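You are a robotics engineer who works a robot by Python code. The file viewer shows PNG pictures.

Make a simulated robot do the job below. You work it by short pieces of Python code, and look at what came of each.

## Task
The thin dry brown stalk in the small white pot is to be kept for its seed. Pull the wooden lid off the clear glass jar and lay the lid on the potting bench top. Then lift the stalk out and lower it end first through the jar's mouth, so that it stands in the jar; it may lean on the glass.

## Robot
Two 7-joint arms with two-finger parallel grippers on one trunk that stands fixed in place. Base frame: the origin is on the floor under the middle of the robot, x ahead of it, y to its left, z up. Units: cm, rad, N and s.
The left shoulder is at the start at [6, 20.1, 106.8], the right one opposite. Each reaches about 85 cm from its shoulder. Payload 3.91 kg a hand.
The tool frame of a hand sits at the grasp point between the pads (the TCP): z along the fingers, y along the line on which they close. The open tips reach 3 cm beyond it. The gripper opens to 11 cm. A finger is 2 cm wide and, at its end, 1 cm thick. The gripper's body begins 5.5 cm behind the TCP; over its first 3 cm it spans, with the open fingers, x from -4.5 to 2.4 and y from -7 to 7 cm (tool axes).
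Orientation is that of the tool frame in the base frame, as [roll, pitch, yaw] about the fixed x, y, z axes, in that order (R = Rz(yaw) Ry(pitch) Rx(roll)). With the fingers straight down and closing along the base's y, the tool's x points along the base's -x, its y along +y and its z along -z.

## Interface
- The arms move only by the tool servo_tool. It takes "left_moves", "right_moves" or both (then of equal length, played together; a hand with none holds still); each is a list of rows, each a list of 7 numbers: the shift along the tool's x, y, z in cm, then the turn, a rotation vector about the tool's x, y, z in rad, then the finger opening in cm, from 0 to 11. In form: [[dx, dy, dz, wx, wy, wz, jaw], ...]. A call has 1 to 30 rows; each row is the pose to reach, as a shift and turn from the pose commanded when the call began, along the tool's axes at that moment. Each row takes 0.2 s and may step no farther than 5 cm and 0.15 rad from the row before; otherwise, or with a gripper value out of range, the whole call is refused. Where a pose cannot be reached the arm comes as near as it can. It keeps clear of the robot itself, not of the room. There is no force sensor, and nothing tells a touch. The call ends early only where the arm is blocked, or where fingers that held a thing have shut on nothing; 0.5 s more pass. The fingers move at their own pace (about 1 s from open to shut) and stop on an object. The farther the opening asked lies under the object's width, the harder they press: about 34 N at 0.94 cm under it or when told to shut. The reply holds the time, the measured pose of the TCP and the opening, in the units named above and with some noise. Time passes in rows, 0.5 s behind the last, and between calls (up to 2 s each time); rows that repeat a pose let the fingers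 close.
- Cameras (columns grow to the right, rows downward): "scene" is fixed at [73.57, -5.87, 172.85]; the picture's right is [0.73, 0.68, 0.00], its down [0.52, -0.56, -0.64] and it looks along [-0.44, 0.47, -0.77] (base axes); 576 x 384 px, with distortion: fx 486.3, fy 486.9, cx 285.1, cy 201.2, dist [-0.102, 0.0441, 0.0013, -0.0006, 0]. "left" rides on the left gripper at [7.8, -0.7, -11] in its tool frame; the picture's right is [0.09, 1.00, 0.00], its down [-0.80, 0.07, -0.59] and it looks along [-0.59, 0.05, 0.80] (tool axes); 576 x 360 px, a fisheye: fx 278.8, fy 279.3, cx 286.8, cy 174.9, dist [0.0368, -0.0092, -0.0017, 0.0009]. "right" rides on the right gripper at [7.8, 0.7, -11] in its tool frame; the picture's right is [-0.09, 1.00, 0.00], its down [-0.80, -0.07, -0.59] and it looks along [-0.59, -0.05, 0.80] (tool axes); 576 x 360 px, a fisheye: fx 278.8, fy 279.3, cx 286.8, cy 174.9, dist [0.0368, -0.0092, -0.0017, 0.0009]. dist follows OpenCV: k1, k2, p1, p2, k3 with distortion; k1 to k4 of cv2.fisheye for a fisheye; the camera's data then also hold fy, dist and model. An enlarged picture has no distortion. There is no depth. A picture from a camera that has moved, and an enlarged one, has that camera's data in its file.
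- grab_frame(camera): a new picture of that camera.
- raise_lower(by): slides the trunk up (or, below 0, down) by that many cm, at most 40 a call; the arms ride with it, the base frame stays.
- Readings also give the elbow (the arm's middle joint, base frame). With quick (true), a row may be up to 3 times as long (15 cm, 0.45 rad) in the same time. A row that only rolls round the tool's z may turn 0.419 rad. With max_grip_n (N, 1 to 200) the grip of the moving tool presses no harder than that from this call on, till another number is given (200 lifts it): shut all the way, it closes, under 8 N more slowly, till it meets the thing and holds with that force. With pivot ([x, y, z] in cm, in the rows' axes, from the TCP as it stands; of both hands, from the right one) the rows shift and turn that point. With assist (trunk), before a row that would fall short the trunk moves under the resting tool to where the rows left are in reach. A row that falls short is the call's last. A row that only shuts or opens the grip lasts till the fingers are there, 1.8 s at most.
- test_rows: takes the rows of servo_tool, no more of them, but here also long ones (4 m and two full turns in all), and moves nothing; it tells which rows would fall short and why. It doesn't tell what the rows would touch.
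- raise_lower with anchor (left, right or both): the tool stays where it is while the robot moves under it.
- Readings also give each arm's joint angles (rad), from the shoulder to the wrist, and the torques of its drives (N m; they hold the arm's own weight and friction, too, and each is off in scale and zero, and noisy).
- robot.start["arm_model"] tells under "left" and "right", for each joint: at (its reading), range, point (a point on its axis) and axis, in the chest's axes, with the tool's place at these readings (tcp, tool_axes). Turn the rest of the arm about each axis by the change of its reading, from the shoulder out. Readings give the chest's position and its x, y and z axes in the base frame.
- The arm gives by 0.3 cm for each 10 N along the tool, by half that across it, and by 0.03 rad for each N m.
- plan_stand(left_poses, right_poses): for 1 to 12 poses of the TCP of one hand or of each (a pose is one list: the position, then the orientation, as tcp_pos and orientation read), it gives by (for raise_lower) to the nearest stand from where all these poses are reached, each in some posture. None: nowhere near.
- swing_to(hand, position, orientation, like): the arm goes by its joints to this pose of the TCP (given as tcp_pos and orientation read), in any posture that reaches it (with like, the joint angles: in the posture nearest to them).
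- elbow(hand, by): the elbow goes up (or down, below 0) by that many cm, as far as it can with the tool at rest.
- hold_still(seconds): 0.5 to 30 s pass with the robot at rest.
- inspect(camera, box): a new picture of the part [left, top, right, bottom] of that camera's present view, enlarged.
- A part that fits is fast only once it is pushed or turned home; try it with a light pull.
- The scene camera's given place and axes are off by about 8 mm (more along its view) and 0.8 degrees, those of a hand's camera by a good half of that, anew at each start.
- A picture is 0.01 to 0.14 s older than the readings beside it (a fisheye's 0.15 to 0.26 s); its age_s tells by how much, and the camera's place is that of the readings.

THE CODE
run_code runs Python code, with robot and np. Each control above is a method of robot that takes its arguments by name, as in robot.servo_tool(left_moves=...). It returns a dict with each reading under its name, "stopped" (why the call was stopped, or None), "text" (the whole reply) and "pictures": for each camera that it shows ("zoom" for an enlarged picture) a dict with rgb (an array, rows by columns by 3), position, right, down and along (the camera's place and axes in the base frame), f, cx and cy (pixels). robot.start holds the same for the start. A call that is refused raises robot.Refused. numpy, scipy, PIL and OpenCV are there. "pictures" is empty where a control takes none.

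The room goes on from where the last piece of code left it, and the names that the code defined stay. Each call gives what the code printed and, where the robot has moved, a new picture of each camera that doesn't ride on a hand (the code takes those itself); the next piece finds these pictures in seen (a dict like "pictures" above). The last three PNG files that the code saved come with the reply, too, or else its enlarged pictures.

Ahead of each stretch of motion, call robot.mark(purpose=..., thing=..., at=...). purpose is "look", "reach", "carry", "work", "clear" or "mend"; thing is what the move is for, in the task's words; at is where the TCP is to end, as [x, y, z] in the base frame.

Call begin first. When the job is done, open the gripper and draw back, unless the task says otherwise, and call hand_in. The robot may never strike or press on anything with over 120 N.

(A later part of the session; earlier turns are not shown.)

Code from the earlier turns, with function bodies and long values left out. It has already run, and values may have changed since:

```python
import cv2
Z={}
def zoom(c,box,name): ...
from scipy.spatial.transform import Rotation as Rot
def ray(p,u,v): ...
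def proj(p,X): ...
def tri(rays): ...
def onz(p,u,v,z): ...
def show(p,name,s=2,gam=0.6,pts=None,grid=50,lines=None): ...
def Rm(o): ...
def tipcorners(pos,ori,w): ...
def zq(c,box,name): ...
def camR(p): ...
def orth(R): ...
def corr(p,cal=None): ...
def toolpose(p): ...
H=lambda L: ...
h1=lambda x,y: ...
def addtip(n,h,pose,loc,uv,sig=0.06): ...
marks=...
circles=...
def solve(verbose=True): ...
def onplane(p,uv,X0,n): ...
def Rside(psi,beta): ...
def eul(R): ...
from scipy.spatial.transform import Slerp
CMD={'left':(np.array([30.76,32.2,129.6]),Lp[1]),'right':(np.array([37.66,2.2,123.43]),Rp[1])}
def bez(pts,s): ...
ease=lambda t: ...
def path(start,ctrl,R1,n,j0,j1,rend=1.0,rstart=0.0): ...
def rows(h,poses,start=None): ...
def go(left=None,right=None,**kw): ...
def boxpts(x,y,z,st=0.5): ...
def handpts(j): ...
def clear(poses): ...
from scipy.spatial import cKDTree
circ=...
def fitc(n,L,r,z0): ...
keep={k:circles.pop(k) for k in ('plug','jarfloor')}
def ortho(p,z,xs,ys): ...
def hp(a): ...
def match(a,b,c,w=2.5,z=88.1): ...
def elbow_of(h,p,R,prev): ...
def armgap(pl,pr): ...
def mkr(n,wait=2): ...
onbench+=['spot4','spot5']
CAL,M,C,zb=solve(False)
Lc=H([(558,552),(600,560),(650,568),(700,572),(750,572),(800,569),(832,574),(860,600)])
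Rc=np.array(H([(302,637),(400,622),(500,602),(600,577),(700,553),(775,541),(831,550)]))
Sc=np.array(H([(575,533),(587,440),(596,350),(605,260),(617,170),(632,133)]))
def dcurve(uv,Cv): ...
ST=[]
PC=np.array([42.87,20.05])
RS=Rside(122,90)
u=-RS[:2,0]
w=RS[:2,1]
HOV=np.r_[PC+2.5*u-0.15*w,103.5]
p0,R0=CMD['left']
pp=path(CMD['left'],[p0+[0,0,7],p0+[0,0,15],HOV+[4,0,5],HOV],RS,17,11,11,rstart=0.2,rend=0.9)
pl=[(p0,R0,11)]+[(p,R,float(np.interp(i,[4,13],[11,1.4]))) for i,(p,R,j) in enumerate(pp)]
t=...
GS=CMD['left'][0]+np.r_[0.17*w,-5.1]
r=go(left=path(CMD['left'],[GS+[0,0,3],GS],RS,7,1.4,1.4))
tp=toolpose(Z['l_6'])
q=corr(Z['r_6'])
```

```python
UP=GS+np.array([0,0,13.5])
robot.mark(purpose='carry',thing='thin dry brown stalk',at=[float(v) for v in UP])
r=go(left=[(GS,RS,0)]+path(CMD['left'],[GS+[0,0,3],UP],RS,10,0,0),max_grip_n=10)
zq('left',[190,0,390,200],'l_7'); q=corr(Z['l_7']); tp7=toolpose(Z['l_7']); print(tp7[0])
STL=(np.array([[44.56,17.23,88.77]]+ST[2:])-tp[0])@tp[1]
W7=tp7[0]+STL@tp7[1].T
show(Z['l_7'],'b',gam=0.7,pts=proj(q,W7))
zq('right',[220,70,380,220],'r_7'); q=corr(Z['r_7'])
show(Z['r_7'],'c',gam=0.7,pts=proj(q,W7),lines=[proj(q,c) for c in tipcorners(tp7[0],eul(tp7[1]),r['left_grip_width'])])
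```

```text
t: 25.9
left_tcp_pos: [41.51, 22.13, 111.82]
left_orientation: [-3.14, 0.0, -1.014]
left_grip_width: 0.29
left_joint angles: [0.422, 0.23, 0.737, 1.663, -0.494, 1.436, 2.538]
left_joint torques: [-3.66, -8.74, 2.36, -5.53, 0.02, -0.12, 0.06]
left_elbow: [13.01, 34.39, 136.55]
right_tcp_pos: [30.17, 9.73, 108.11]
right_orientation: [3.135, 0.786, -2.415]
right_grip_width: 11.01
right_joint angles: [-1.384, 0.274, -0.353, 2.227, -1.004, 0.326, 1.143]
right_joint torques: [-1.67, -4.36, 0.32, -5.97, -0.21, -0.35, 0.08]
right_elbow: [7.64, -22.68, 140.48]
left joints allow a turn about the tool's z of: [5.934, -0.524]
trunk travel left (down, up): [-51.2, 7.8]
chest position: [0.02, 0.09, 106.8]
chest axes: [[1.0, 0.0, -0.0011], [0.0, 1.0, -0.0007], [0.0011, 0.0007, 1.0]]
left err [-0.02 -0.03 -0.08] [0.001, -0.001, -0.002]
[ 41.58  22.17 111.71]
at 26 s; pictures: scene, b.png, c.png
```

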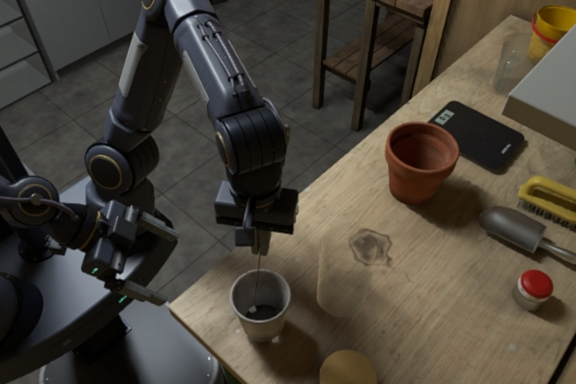

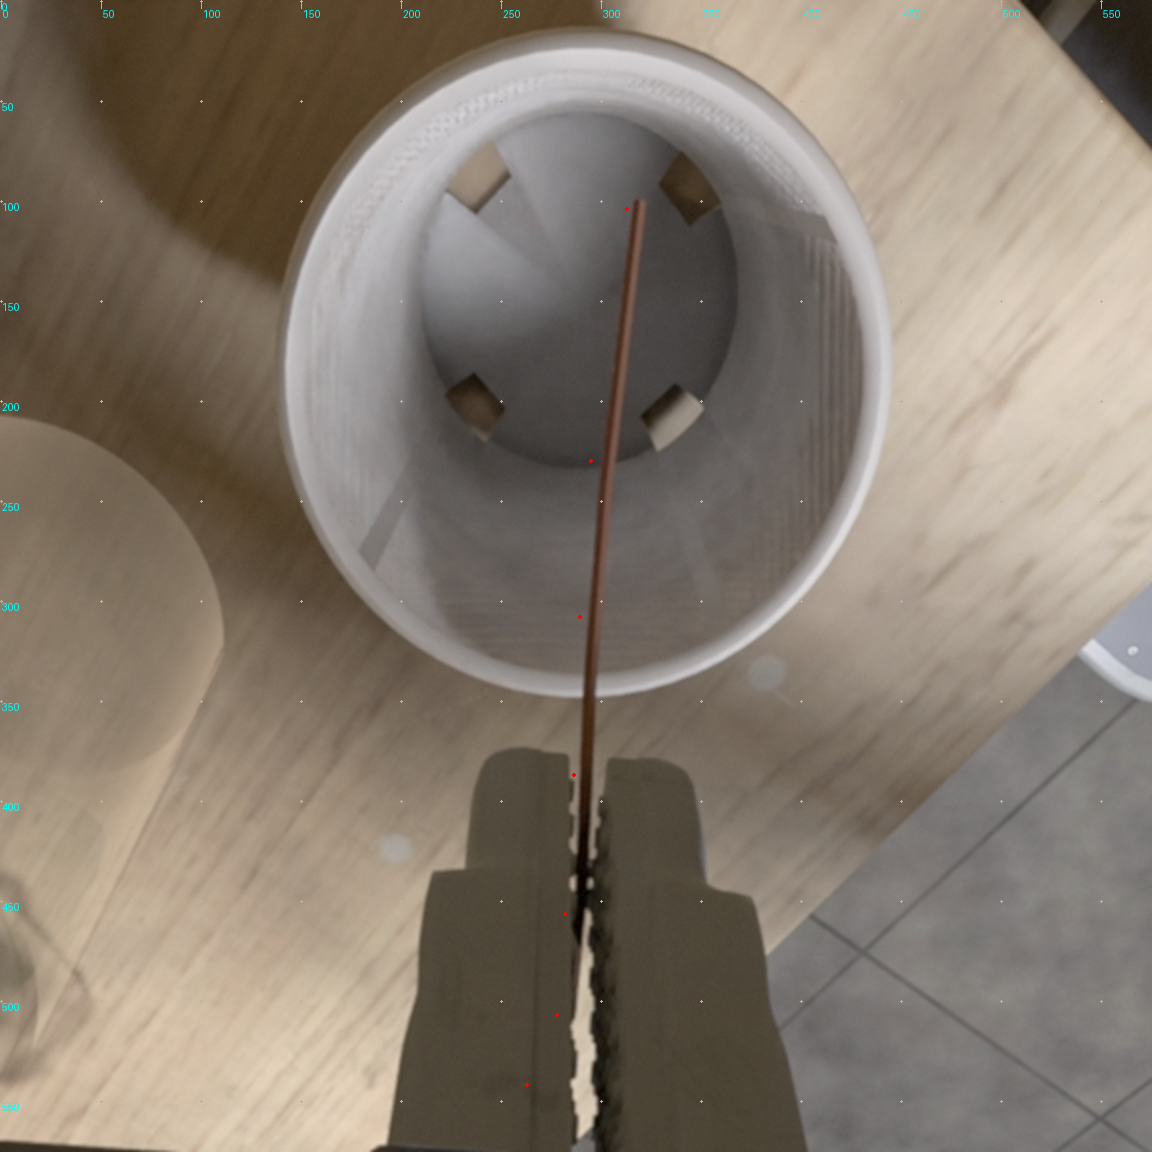

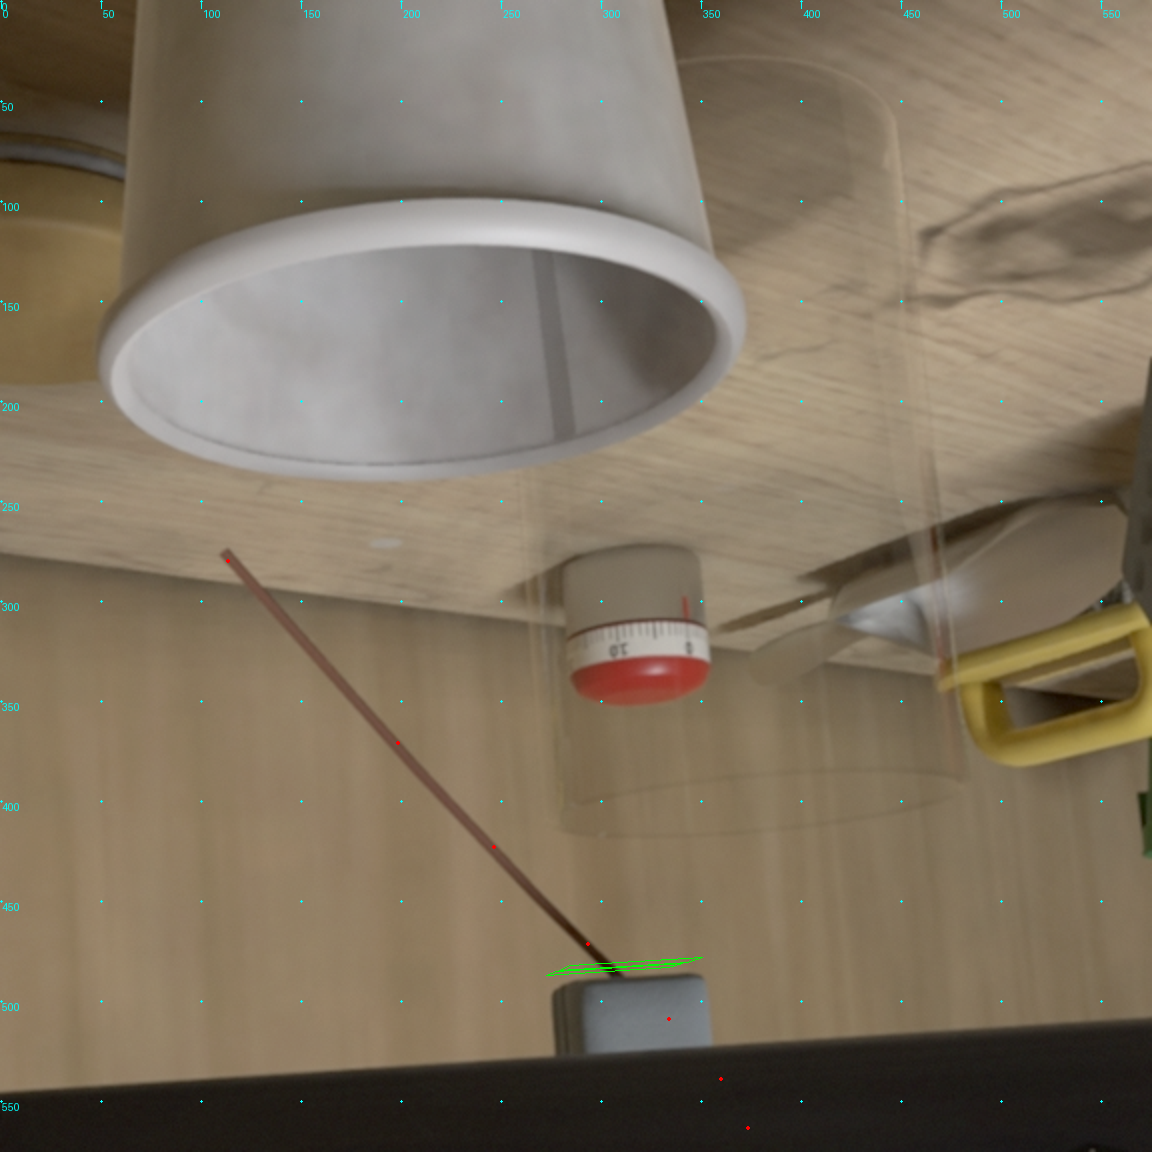

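```python
F,e=tri([ray(corr(Z['l_7']),*h1(640,200)),ray(corr(Z['r_7']),*h1(224,551))]); FL=tp7[1].T@(F-tp7[0]); print('foot',F,e,FL)
zq('scene',[300,205,400,330],'s_7')
for r_ in (4.5,4.7): print('floor',r_,fitc(*keep['jarfloor'][0],r_,88.5))
JC=[49.85,34.78]
for n,nm in (('s_7','a'),('r_7','b')):
    q=corr(Z[n]); p=dict(Z[n]); a=p['rgb'].astype(np.float32); p['rgb']=np.clip(cv2.GaussianBlur(a,(0,0),12)+2.5*(cv2.GaussianBlur(a,(0,0),.7)-cv2.GaussianBlur(a,(0,0),12)),0,255)
    show(p,nm,gam=0.8,pts=np.vstack([proj(q,circ([*JC,104.6,4.97],25)),proj(q,circ([*JC,88.05,4.9],25))]))
RI=Rside(122,76)
END=np.r_[np.array(JC)+1.9*u-0.1*w,100.45]; ABV=np.r_[np.array(JC)+1.3*u-0.1*w,116.5]
pl=path(CMD['left'],[UP+[0,0,6],UP+[2,4,8.5],ABV+[0,0,4],ABV],RI,14,0,0)
ft=[p+R@FL for p,R,j in pl]; print([(round(float(np.hypot(*(f[:2]-JC))),1),round(float(f[2]),1)) for f in ft])
pd=path((ABV,RI),[ABV-[0,0,9],END],RI,12,0,0)
print(END+RI@FL,robot.test_rows(left_moves=rows('left',pl+pd))['text'])
```

```text
foot [ 44.41  17.09 101.94] [0.03, 0.03] [5.8  0.27 9.78]
floor 4.5 (array([50.03, 35.05, 91.26]), np.float64(0.02))
floor 4.7 (array([50.34, 35.21, 89.95]), np.float64(0.02))
[(18.4, 102.7), (18.2, 103.7), (17.7, 104.9), (16.8, 106.1), (15.4, 107.2), (13.5, 108.1), (11.2, 108.6), (8.8, 108.8), (6.4, 108.7), (4.5, 108.2), (3.2, 107.5), (2.4, 106.8), (2.1, 106.1), (2.0, 105.6)]
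[50.43 33.54 89.56] every row is in reach
at 26 s; pictures: scene, a.png, b.png
```

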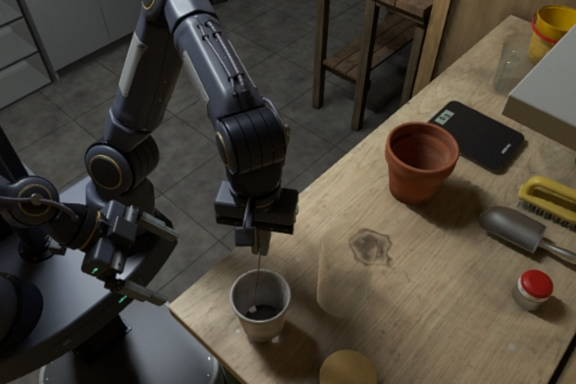

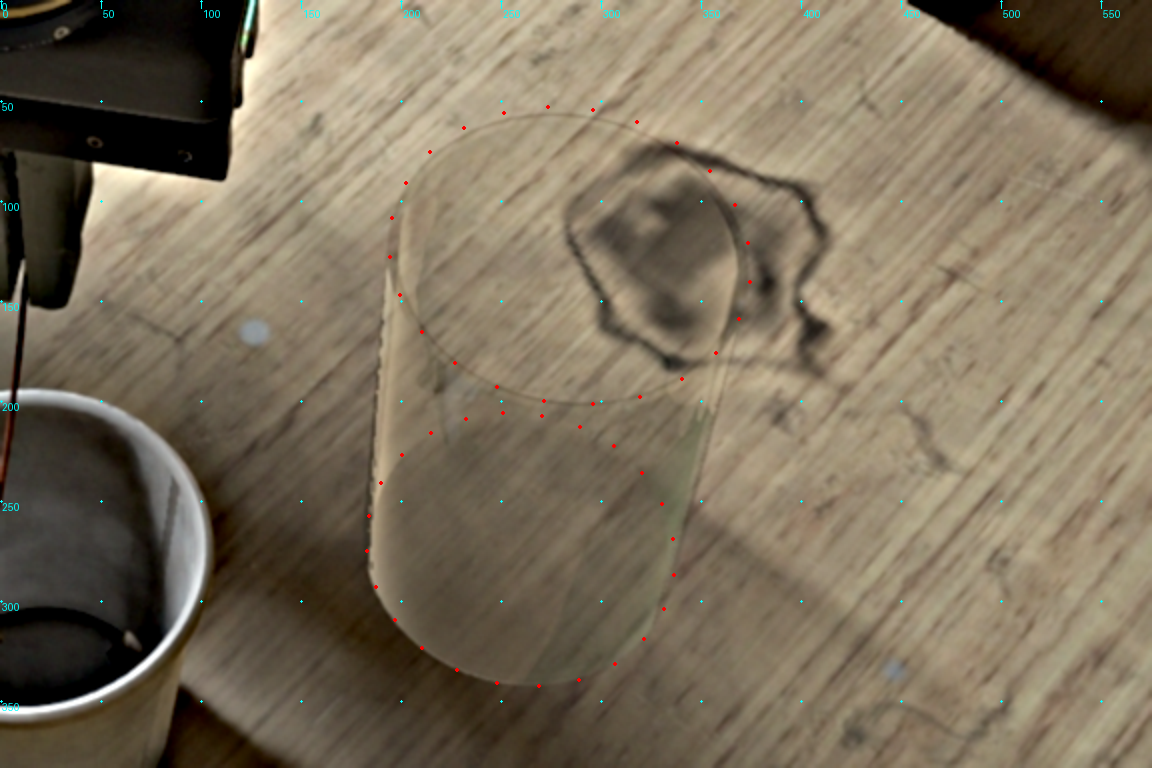

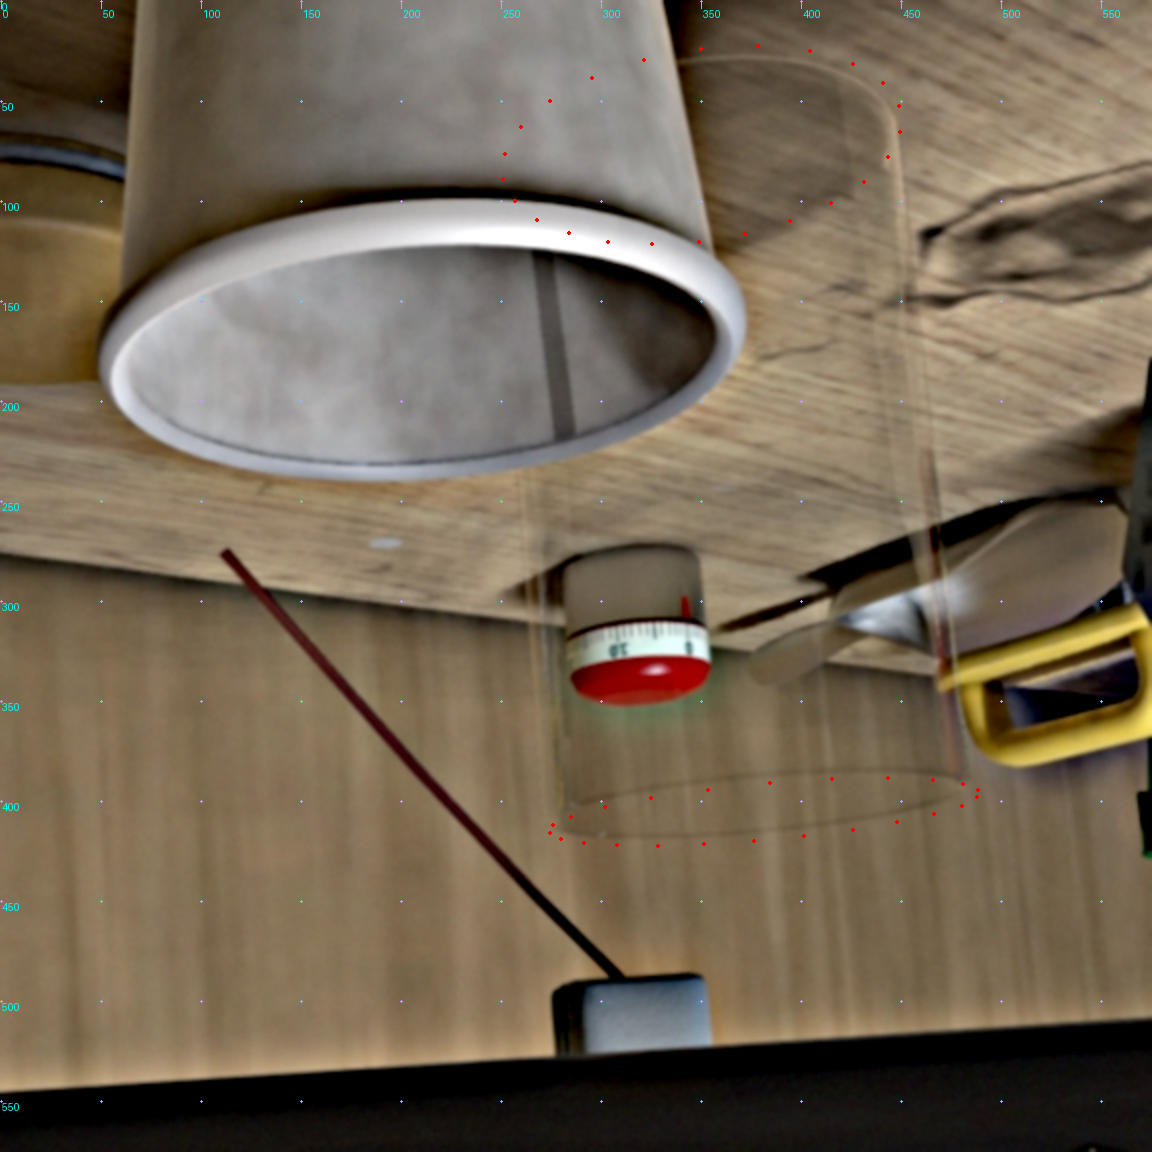

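```python
for uv in ((487,731),(945,716)):
    X=onplane(Z['r_6'],h1(*uv),tp[0]+tp[1][:,1]*5.4,tp[1][:,1]); print('rail',tp[1].T@(X-tp[0]))
END=np.r_[np.array(JC)+1.85*u-0.1*w,100.2]; ABV=np.r_[np.array(JC)+1.3*u-0.1*w,116.0]
sl=Slerp([0,1],Rot.from_matrix([RS,RI])); pl=[]
for t in np.linspace(0,1,14)[1:]:
    s=t*(0.4+1.0*t-0.4*t*t)
    pl.append((bez([UP,UP+[0,0,6],UP+[2,4,8],ABV+[0,0,5],ABV],s),sl(ease(t)).as_matrix(),0))
for t in np.linspace(0,1,14)[1:]:
    pl.append((bez([ABV,ABV-[0,0,8],END],np.sin(t*np.pi/2)),RI,0))
print([(round(float(np.hypot(*((p+R@FL)[:2]-JC))),1),round(float((p+R@FL)[2]),1)) for p,R,j in pl])
t=robot.test_rows(left_moves=rows('left',pl))['text']; print(t)
def enh(p):
    p=dict(p); a=p['rgb'].astype(np.float32); b=cv2.GaussianBlur(a,(0,0),12); p['rgb']=np.clip(b+2*(cv2.GaussianBlur(a,(0,0),.7)-b),0,255); return p
if t.startswith('every'):
    robot.mark(purpose='carry',thing='thin dry brown stalk',at=[float(v) for v in END])
    r=go(left=pl)
    zq('left',[170,0,410,220],'l_8'); tp8=toolpose(Z['l_8']); print(tp8[0],tp8[0]+tp8[1]@FL)
    show(Z['l_8'],'a',gam=0.8,pts=proj(corr(Z['l_8']),tp8[0]+tp8[1]@FL))
    zq('right',[260,60,400,210],'r_8'); show(enh(Z['r_8']),'b',gam=0.7)
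    zq('scene',[290,220,400,340],'s_8'); show(Z['s_8'],'c',gam=0.7,pts=proj(corr(Z['s_8']),tp8[0]+tp8[1]@FL))
```

```text
rail [ 2.18  5.4  -5.65]
rail [-2.35  5.4  -5.68]
[(18.4, 102.9), (18.2, 103.9), (17.8, 104.9), (17.0, 105.8), (15.9, 106.7), (14.3, 107.5), (12.4, 108.1), (10.2, 108.5), (7.8, 108.6), (5.5, 108.4), (3.6, 107.8), (2.3, 106.7), (2.0, 105.1), (2.0, 103.2), (1.9, 101.3), (1.9, 99.5), (1.9, 97.7), (1.8, 96.1), (1.7, 94.6), (1.7, 93.2), (1.6, 92.1), (1.5, 91.1), (1.5, 90.3), (1.5, 89.8), (1.4, 89.4), (1.4, 89.3)]
every row is in reach
t: 32.2
left_tcp_pos: [49.06, 36.61, 100.11]
left_orientation: [3.139, 0.241, -1.011]
left_grip_width: 0.29
left_joint angles: [0.525, 0.6, 0.578, 1.433, -0.876, 1.433, 2.382]
left_joint torques: [-4.68, -13.69, 3.35, -4.51, -0.13, 0.24, -0.01]
left_elbow: [22.53, 38.6, 129.68]
right_tcp_pos: [30.15, 9.75, 108.12]
right_orientation: [3.135, 0.784, -2.413]
right_grip_width: 11.01
right_joint angles: [-1.384, 0.272, -0.353, 2.227, -1.004, 0.33, 1.143]
right_joint torques: [-2.08, -4.37, 0.37, -6.32, -0.35, -0.41, 0.04]
right_elbow: [7.64, -22.68, 140.48]
left joints allow a turn about the tool's z of: [5.585, -0.698]
trunk travel left (down, up): [-51.2, 7.8]
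chest position: [0.05, 0.11, 106.76]
chest axes: [[1.0, 0.0, -0.0014], [0.0, 1.0, -0.001], [0.0014, 0.001, 1.0]]
left err [ 0.11  0.21 -0.09] [-0.004, 0.0, 0.002]
[ 49.1   36.65 100.01] [50.57 33.69 89.13]
at 32 s; pictures: scene, a.png, b.png, c.png
```

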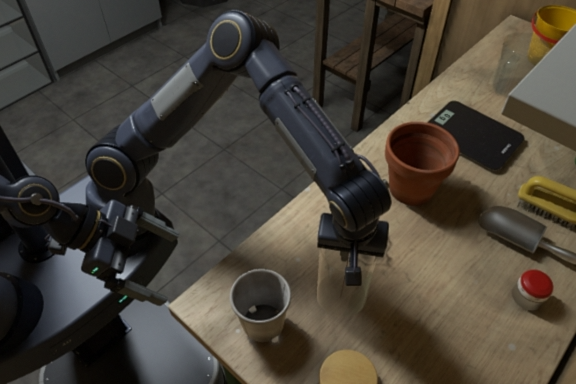

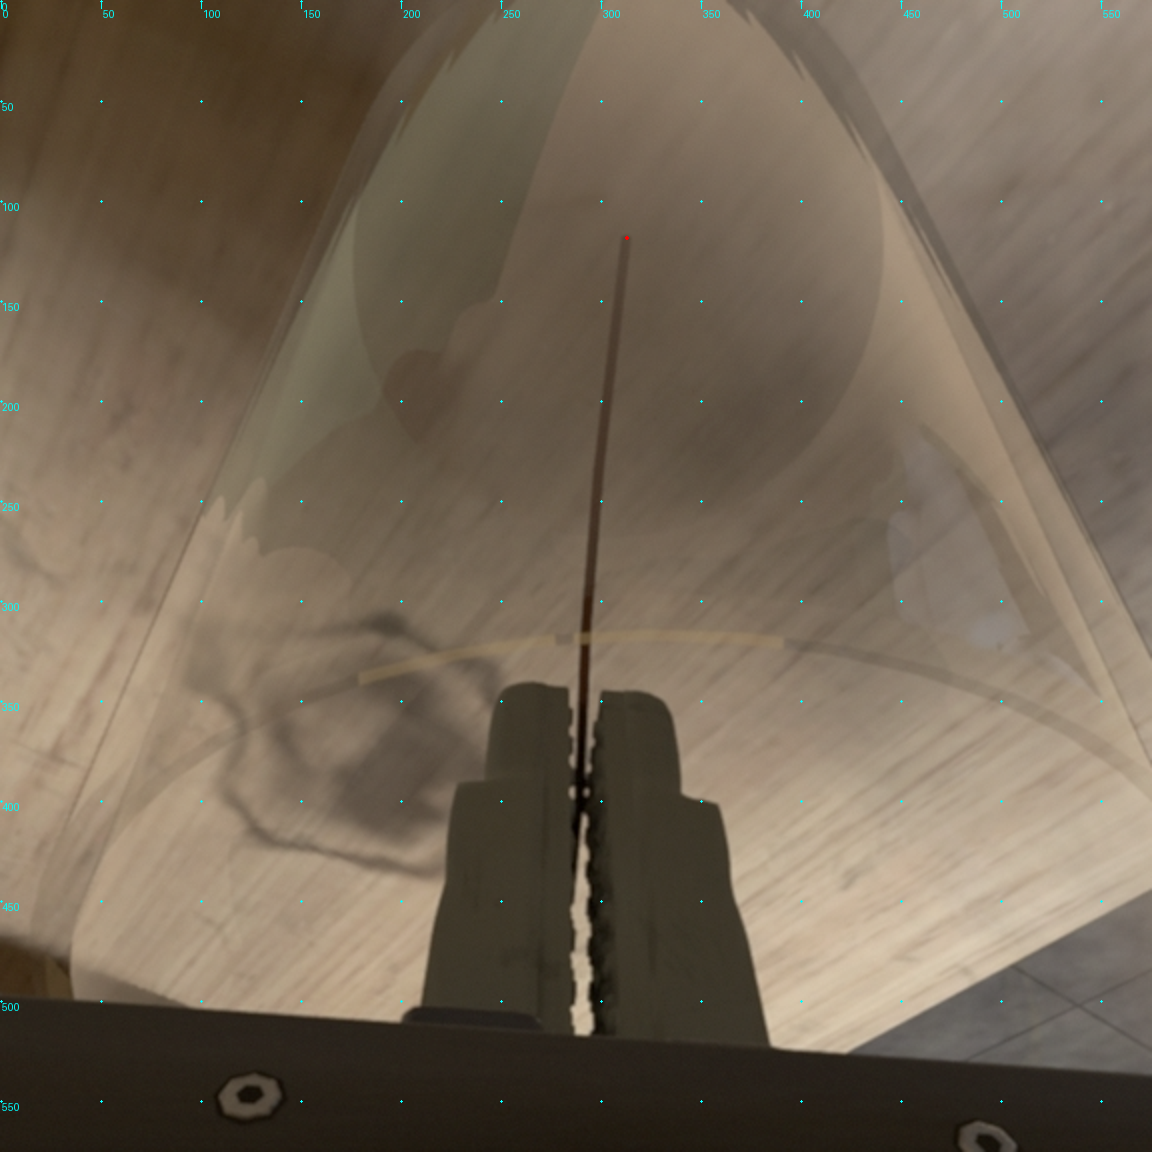

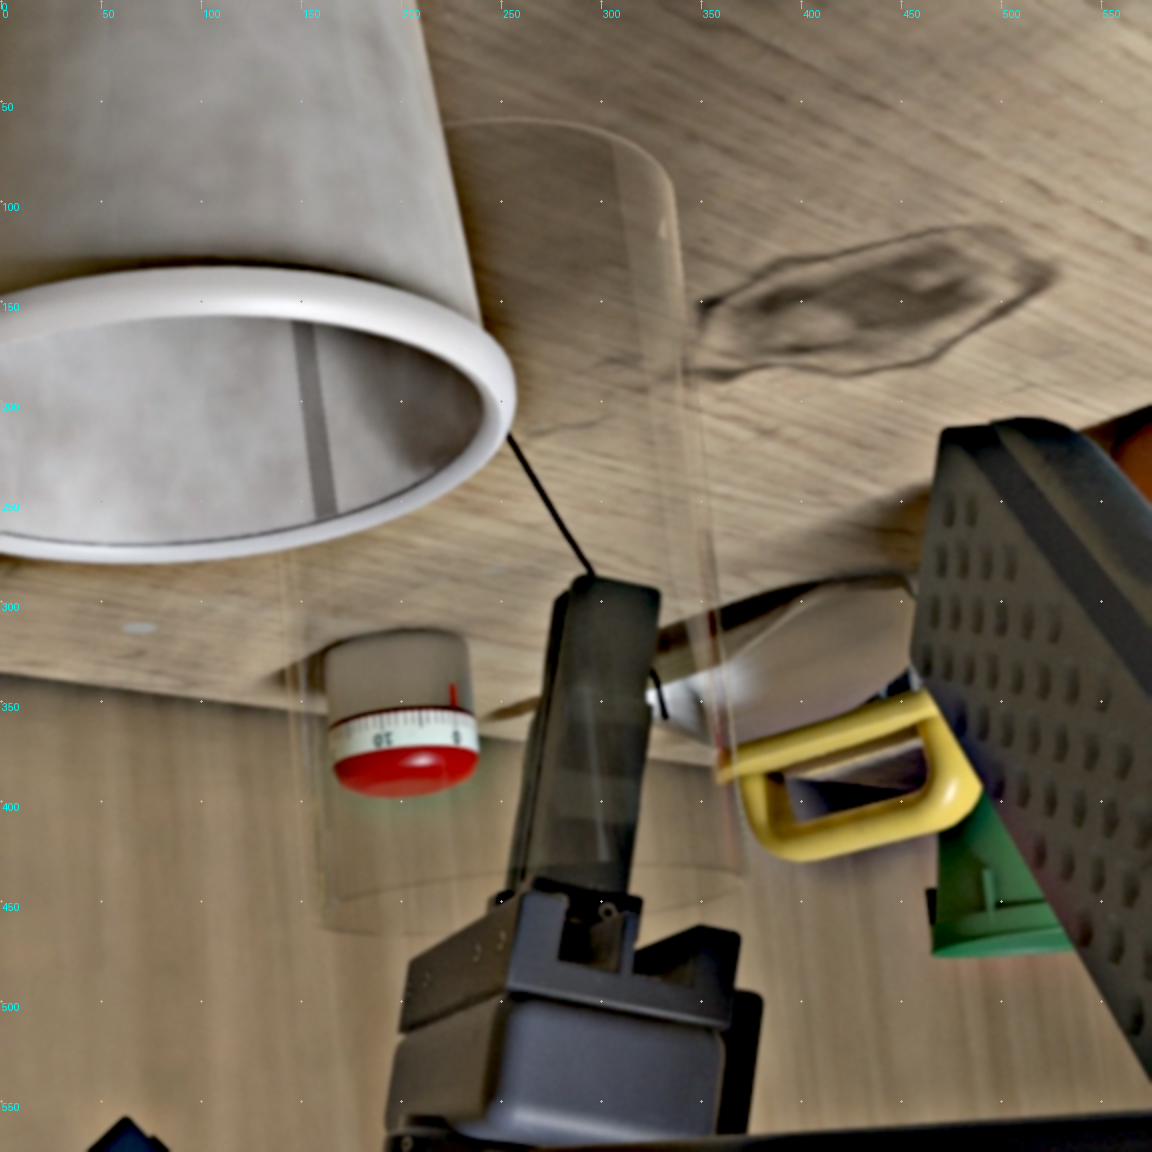

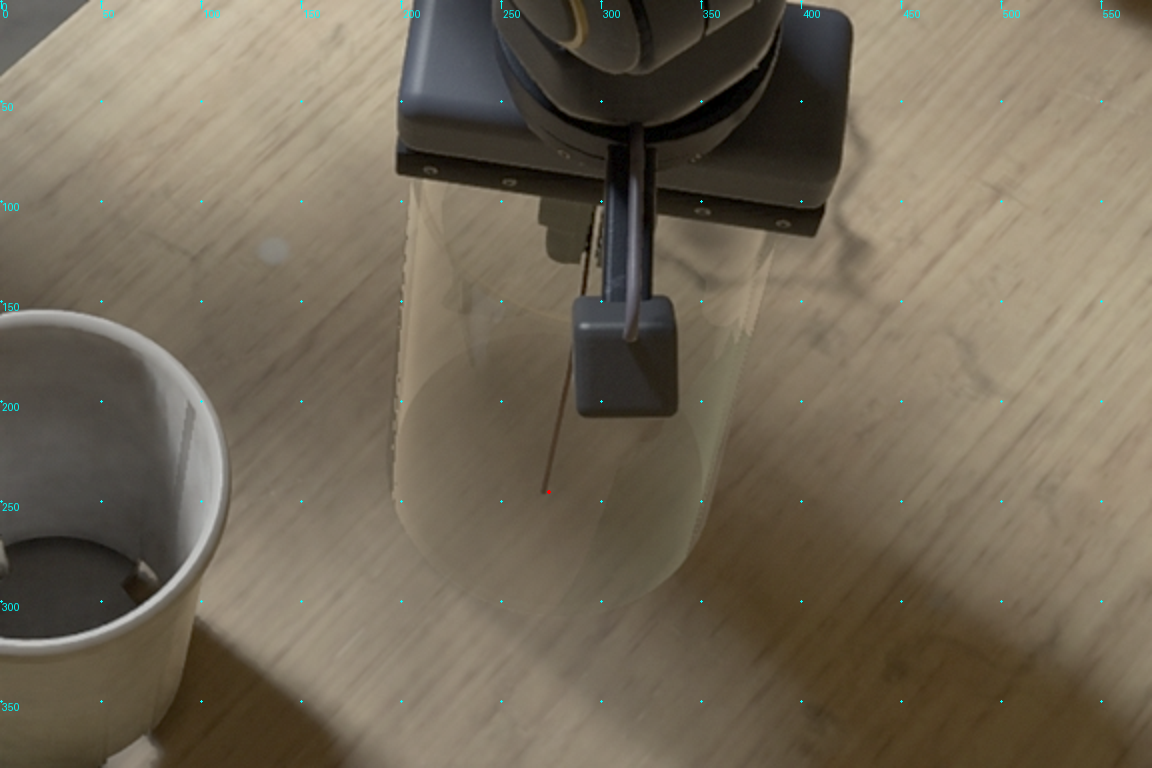

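```python
robot.mark(purpose='clear',thing='thin dry brown stalk',at=[float(v) for v in END])
r=go(left=[(END,RI,1.6)])
zq('left',[170,0,410,220],'l_9'); show(Z['l_9'],'a',gam=0.8)
zq('right',[260,60,400,210],'r_9'); show(enh(Z['r_9']),'b',gam=0.7)
```

```text
t: 32.9
left_tcp_pos: [49.2, 36.63, 100.16]
left_orientation: [3.138, 0.24, -1.013]
left_grip_width: 1.6
left_joint angles: [0.522, 0.602, 0.576, 1.431, -0.874, 1.435, 2.382]
left_joint torques: [-4.51, -14.19, 3.2, -4.45, -0.19, 0.19, 0.02]
left_elbow: [22.59, 38.85, 129.68]
right_tcp_pos: [30.15, 9.74, 108.11]
right_orientation: [3.134, 0.785, -2.415]
right_grip_width: 11.01
right_joint angles: [-1.384, 0.272, -0.353, 2.227, -1.004, 0.33, 1.143]
right_joint torques: [-1.47, -4.79, 0.81, -6.03, -0.24, -0.38, -0.01]
right_elbow: [7.64, -22.68, 140.48]
left joints allow a turn about the tool's z of: [5.585, -0.698]
trunk travel left (down, up): [-51.2, 7.8]
chest position: [0.05, 0.1, 106.76]
chest axes: [[1.0, 0.0, -0.0014], [0.0, 1.0, -0.0009], [0.0014, 0.0009, 1.0]]
left err [ 0.25  0.23 -0.04] [-0.006, 0.001, 0.0]
at 33 s; pictures: scene, a.png, b.png
```

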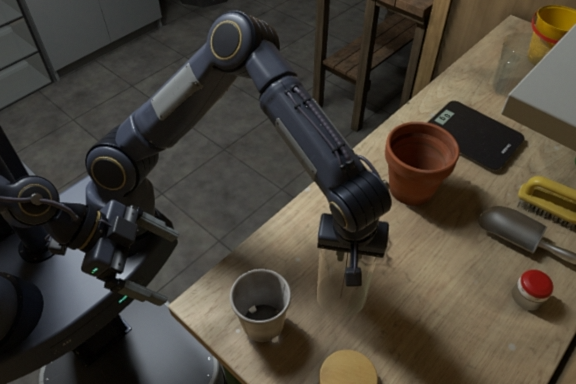

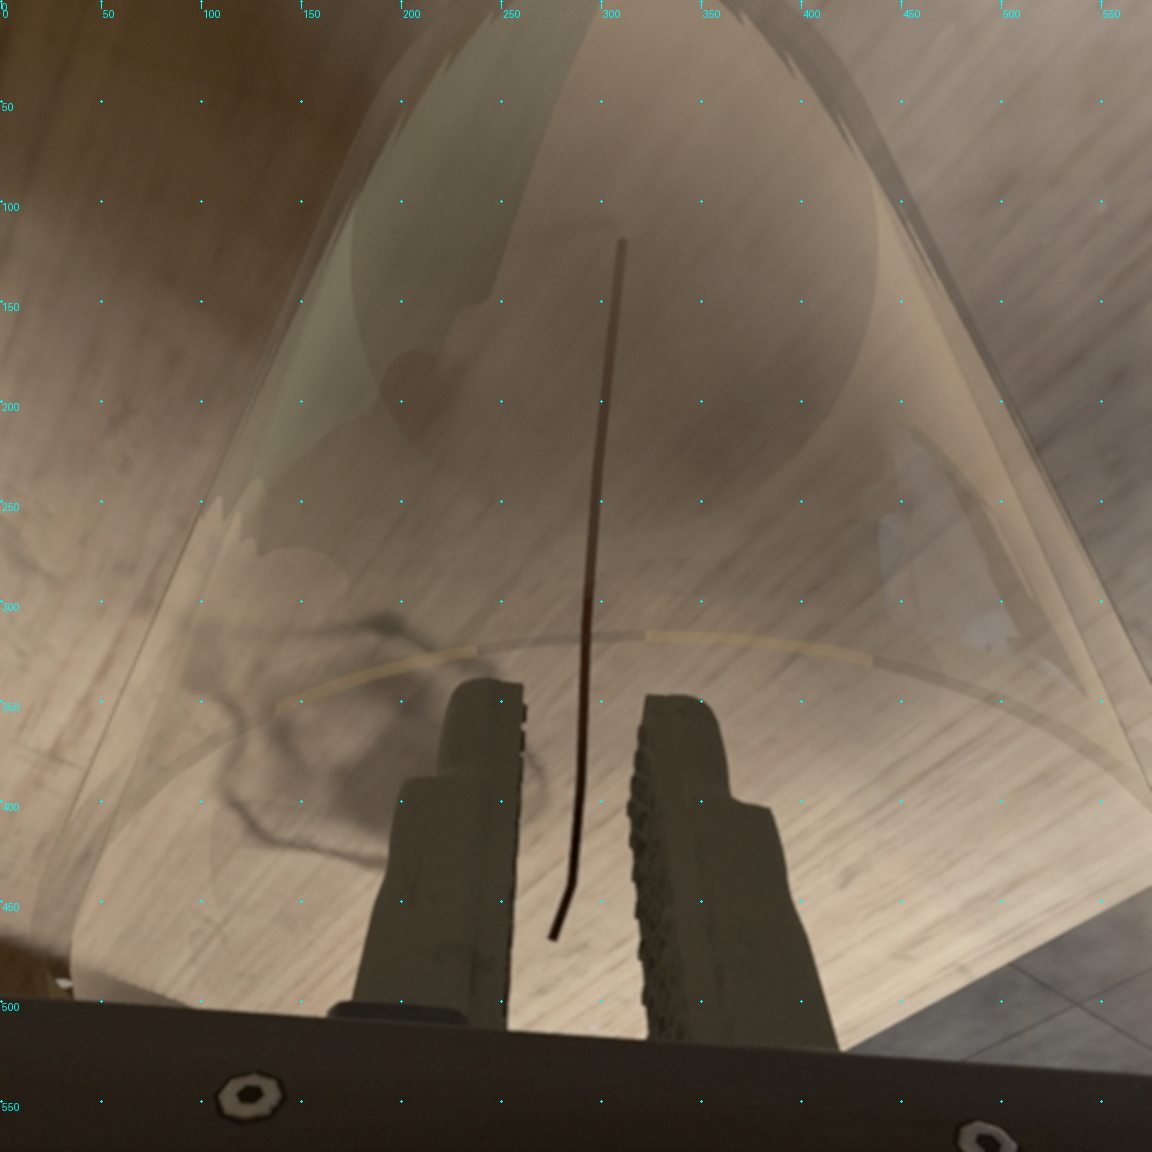

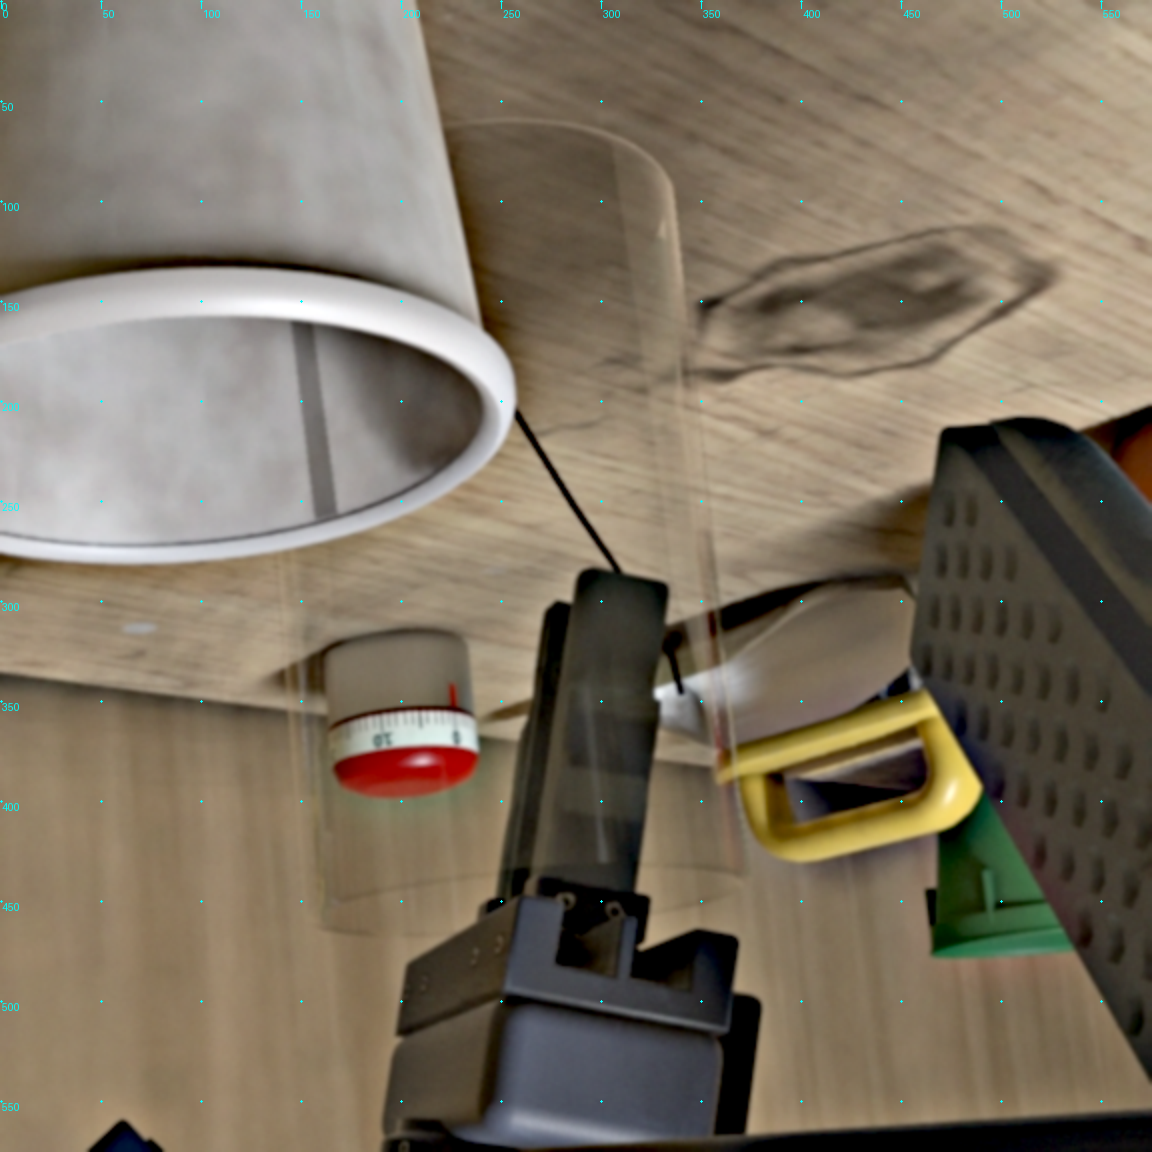

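```python
OUT=np.array([38,39,122.])
pp=path(CMD['left'],[END-9*RI[:,2],np.r_[JC,117],OUT+[6,-2,0],OUT],RS,14,1.6,1.6,rstart=0.25)
pl=[(p,R,float(np.interp(p[2],[111,121],[1.6,11]))) for p,R,j in pp]
print([(round(float(np.hypot(*((p+3*R[:,2])[:2]-JC))),1),round(float(p[2]-3),1),round(j,1)) for p,R,j in pl])
t=robot.test_rows(left_moves=rows('left',pl))['text']; print(t)
if t.startswith('every'):
    robot.mark(purpose='clear',thing='clear glass jar',at=[float(v) for v in OUT])
    r=go(left=pl)
    zq('scene',[215,210,425,384],'s_10'); q=corr(Z['s_10'])
    show(Z['s_10'],'a',gam=0.7,pts=np.vstack([proj(q,circ(C['rim'],17)),proj(q,circ([*JC,104.45,4.95],17))]))
    zq('right',[260,60,400,210],'r_10'); show(enh(Z['r_10']),'b',gam=0.7)
    p=robot.grab_frame(camera='left')['pictures']['left']; p['cam']='left'; Z['left10']=p; show(p,'c',gam=0.8)
```

```text
[(2.3, 98.2, 1.6), (2.0, 99.9, 1.6), (1.7, 102.1, 1.6), (1.4, 104.6, 1.6), (1.5, 107.3, 1.6), (1.9, 110.0, 3.5), (2.8, 112.5, 5.8), (4.1, 114.7, 7.9), (5.7, 116.4, 9.5), (7.5, 117.6, 10.7), (9.2, 118.4, 11.0), (10.7, 118.8, 11.0), (11.9, 119.0, 11.0), (12.6, 119.0, 11.0)]
every row is in reach
t: 36.2
left_tcp_pos: [38.32, 39.01, 121.94]
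left_orientation: [3.141, -0.004, -1.011]
left_grip_width: 10.99
left_joint angles: [0.716, 0.07, 0.6, 1.311, -0.389, 1.717, 1.943]
left_joint torques: [-2.84, -8.87, 1.87, -6.04, -0.08, 0.02, 0.02]
left_elbow: [7.74, 33.18, 137.91]
right_tcp_pos: [30.14, 9.74, 108.11]
right_orientation: [3.134, 0.785, -2.415]
right_grip_width: 11.01
right_joint angles: [-1.384, 0.274, -0.354, 2.229, -1.005, 0.326, 1.145]
right_joint torques: [-1.83, -4.88, 0.31, -6.45, -0.29, -0.31, 0.06]
right_elbow: [7.78, -22.83, 140.78]
left joints allow a turn about the tool's z of: [4.887, -1.047]
trunk travel left (down, up): [-51.2, 7.8]
chest position: [0.0, 0.1, 106.82]
chest axes: [[1.0, 0.0, -0.0009], [0.0, 1.0, -0.0009], [0.0009, 0.0009, 1.0]]
left err [ 0.32  0.01 -0.06] [-0.004, -0.002, 0.001]
at 36 s; pictures: scene, a.png, b.png, c.png
```

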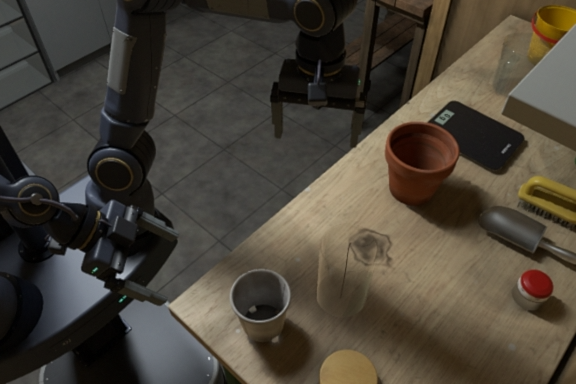

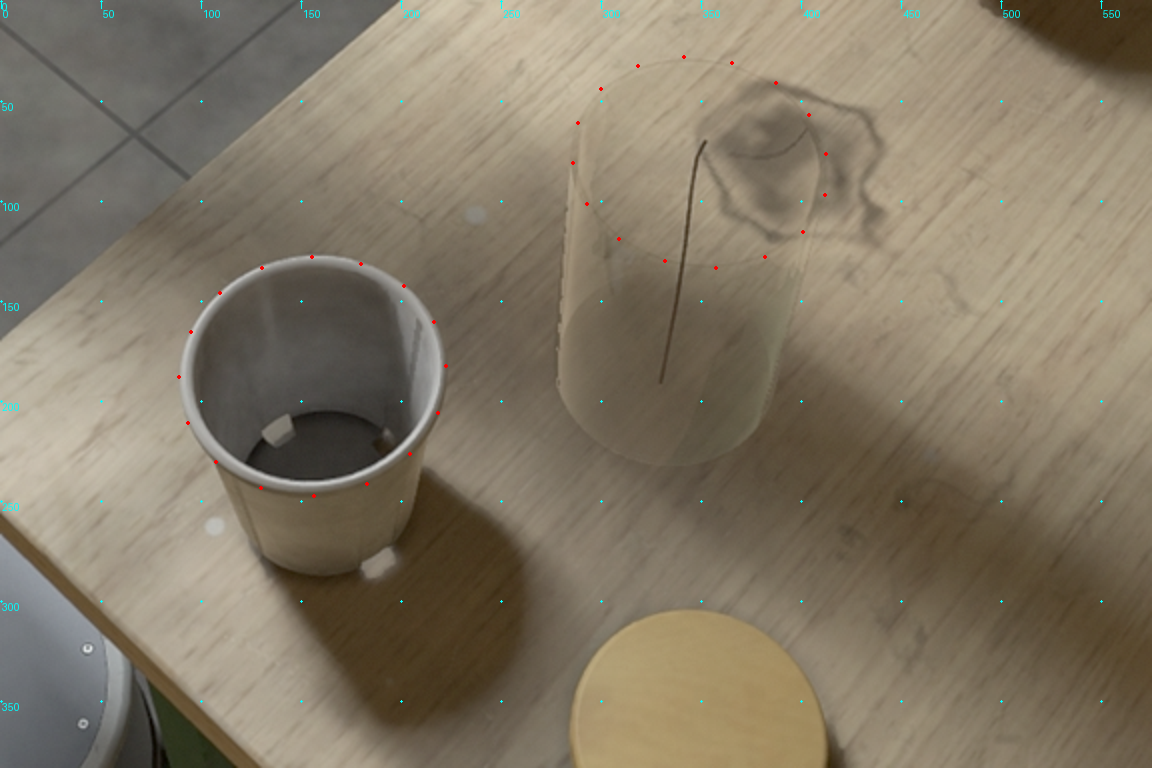

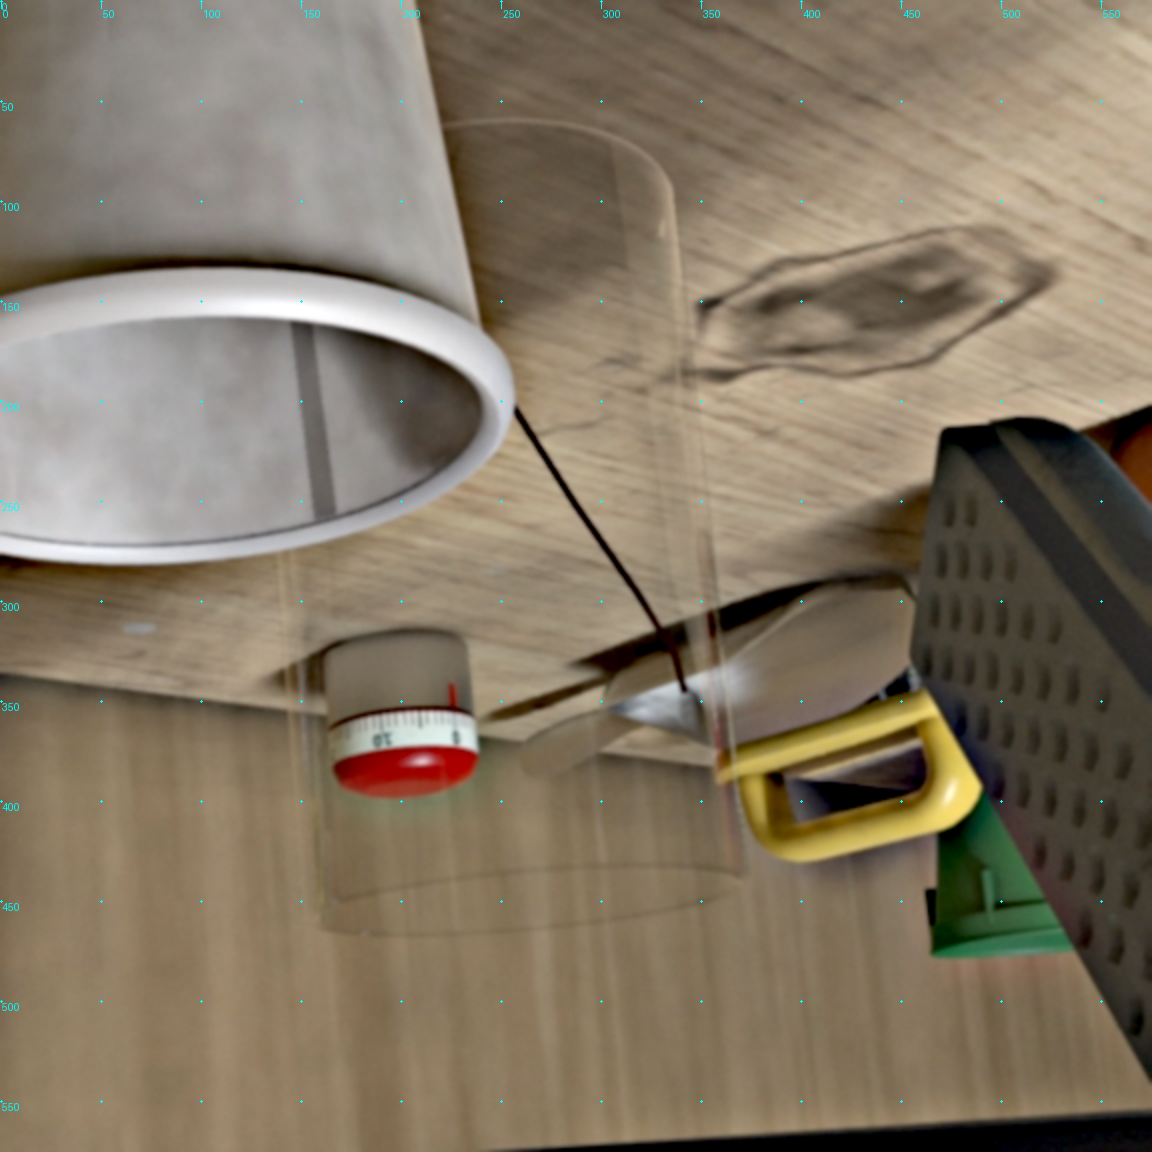

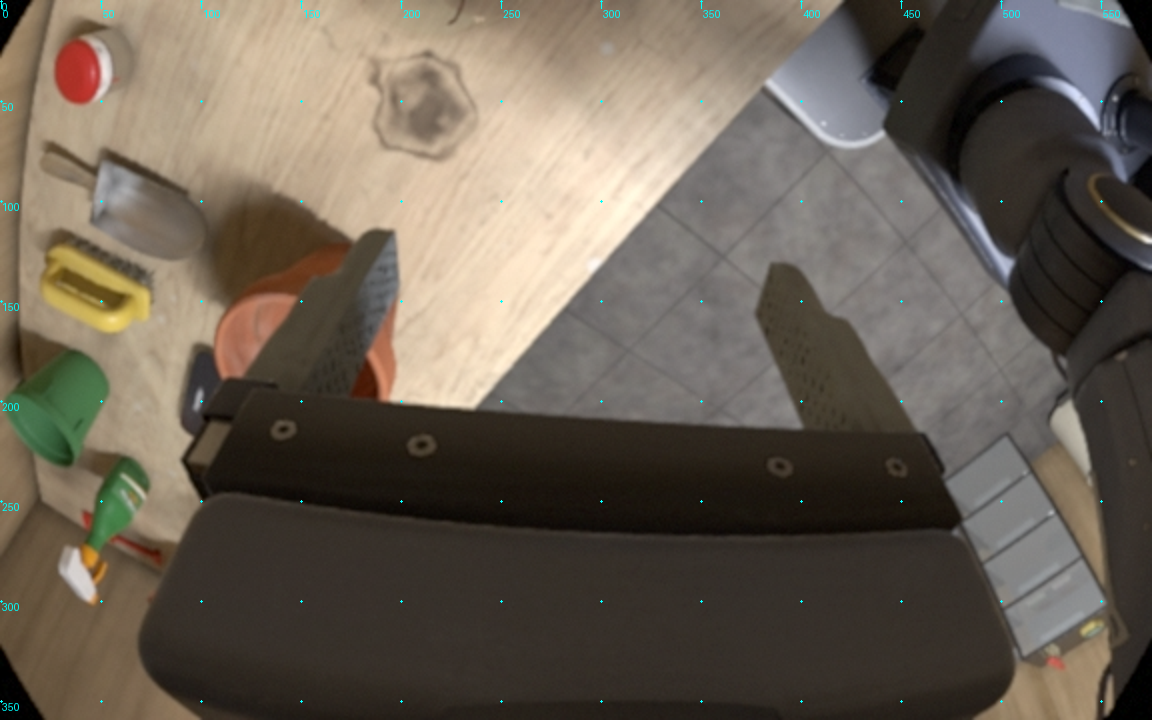

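Request:
hand_in()

```text
Handed in.
```

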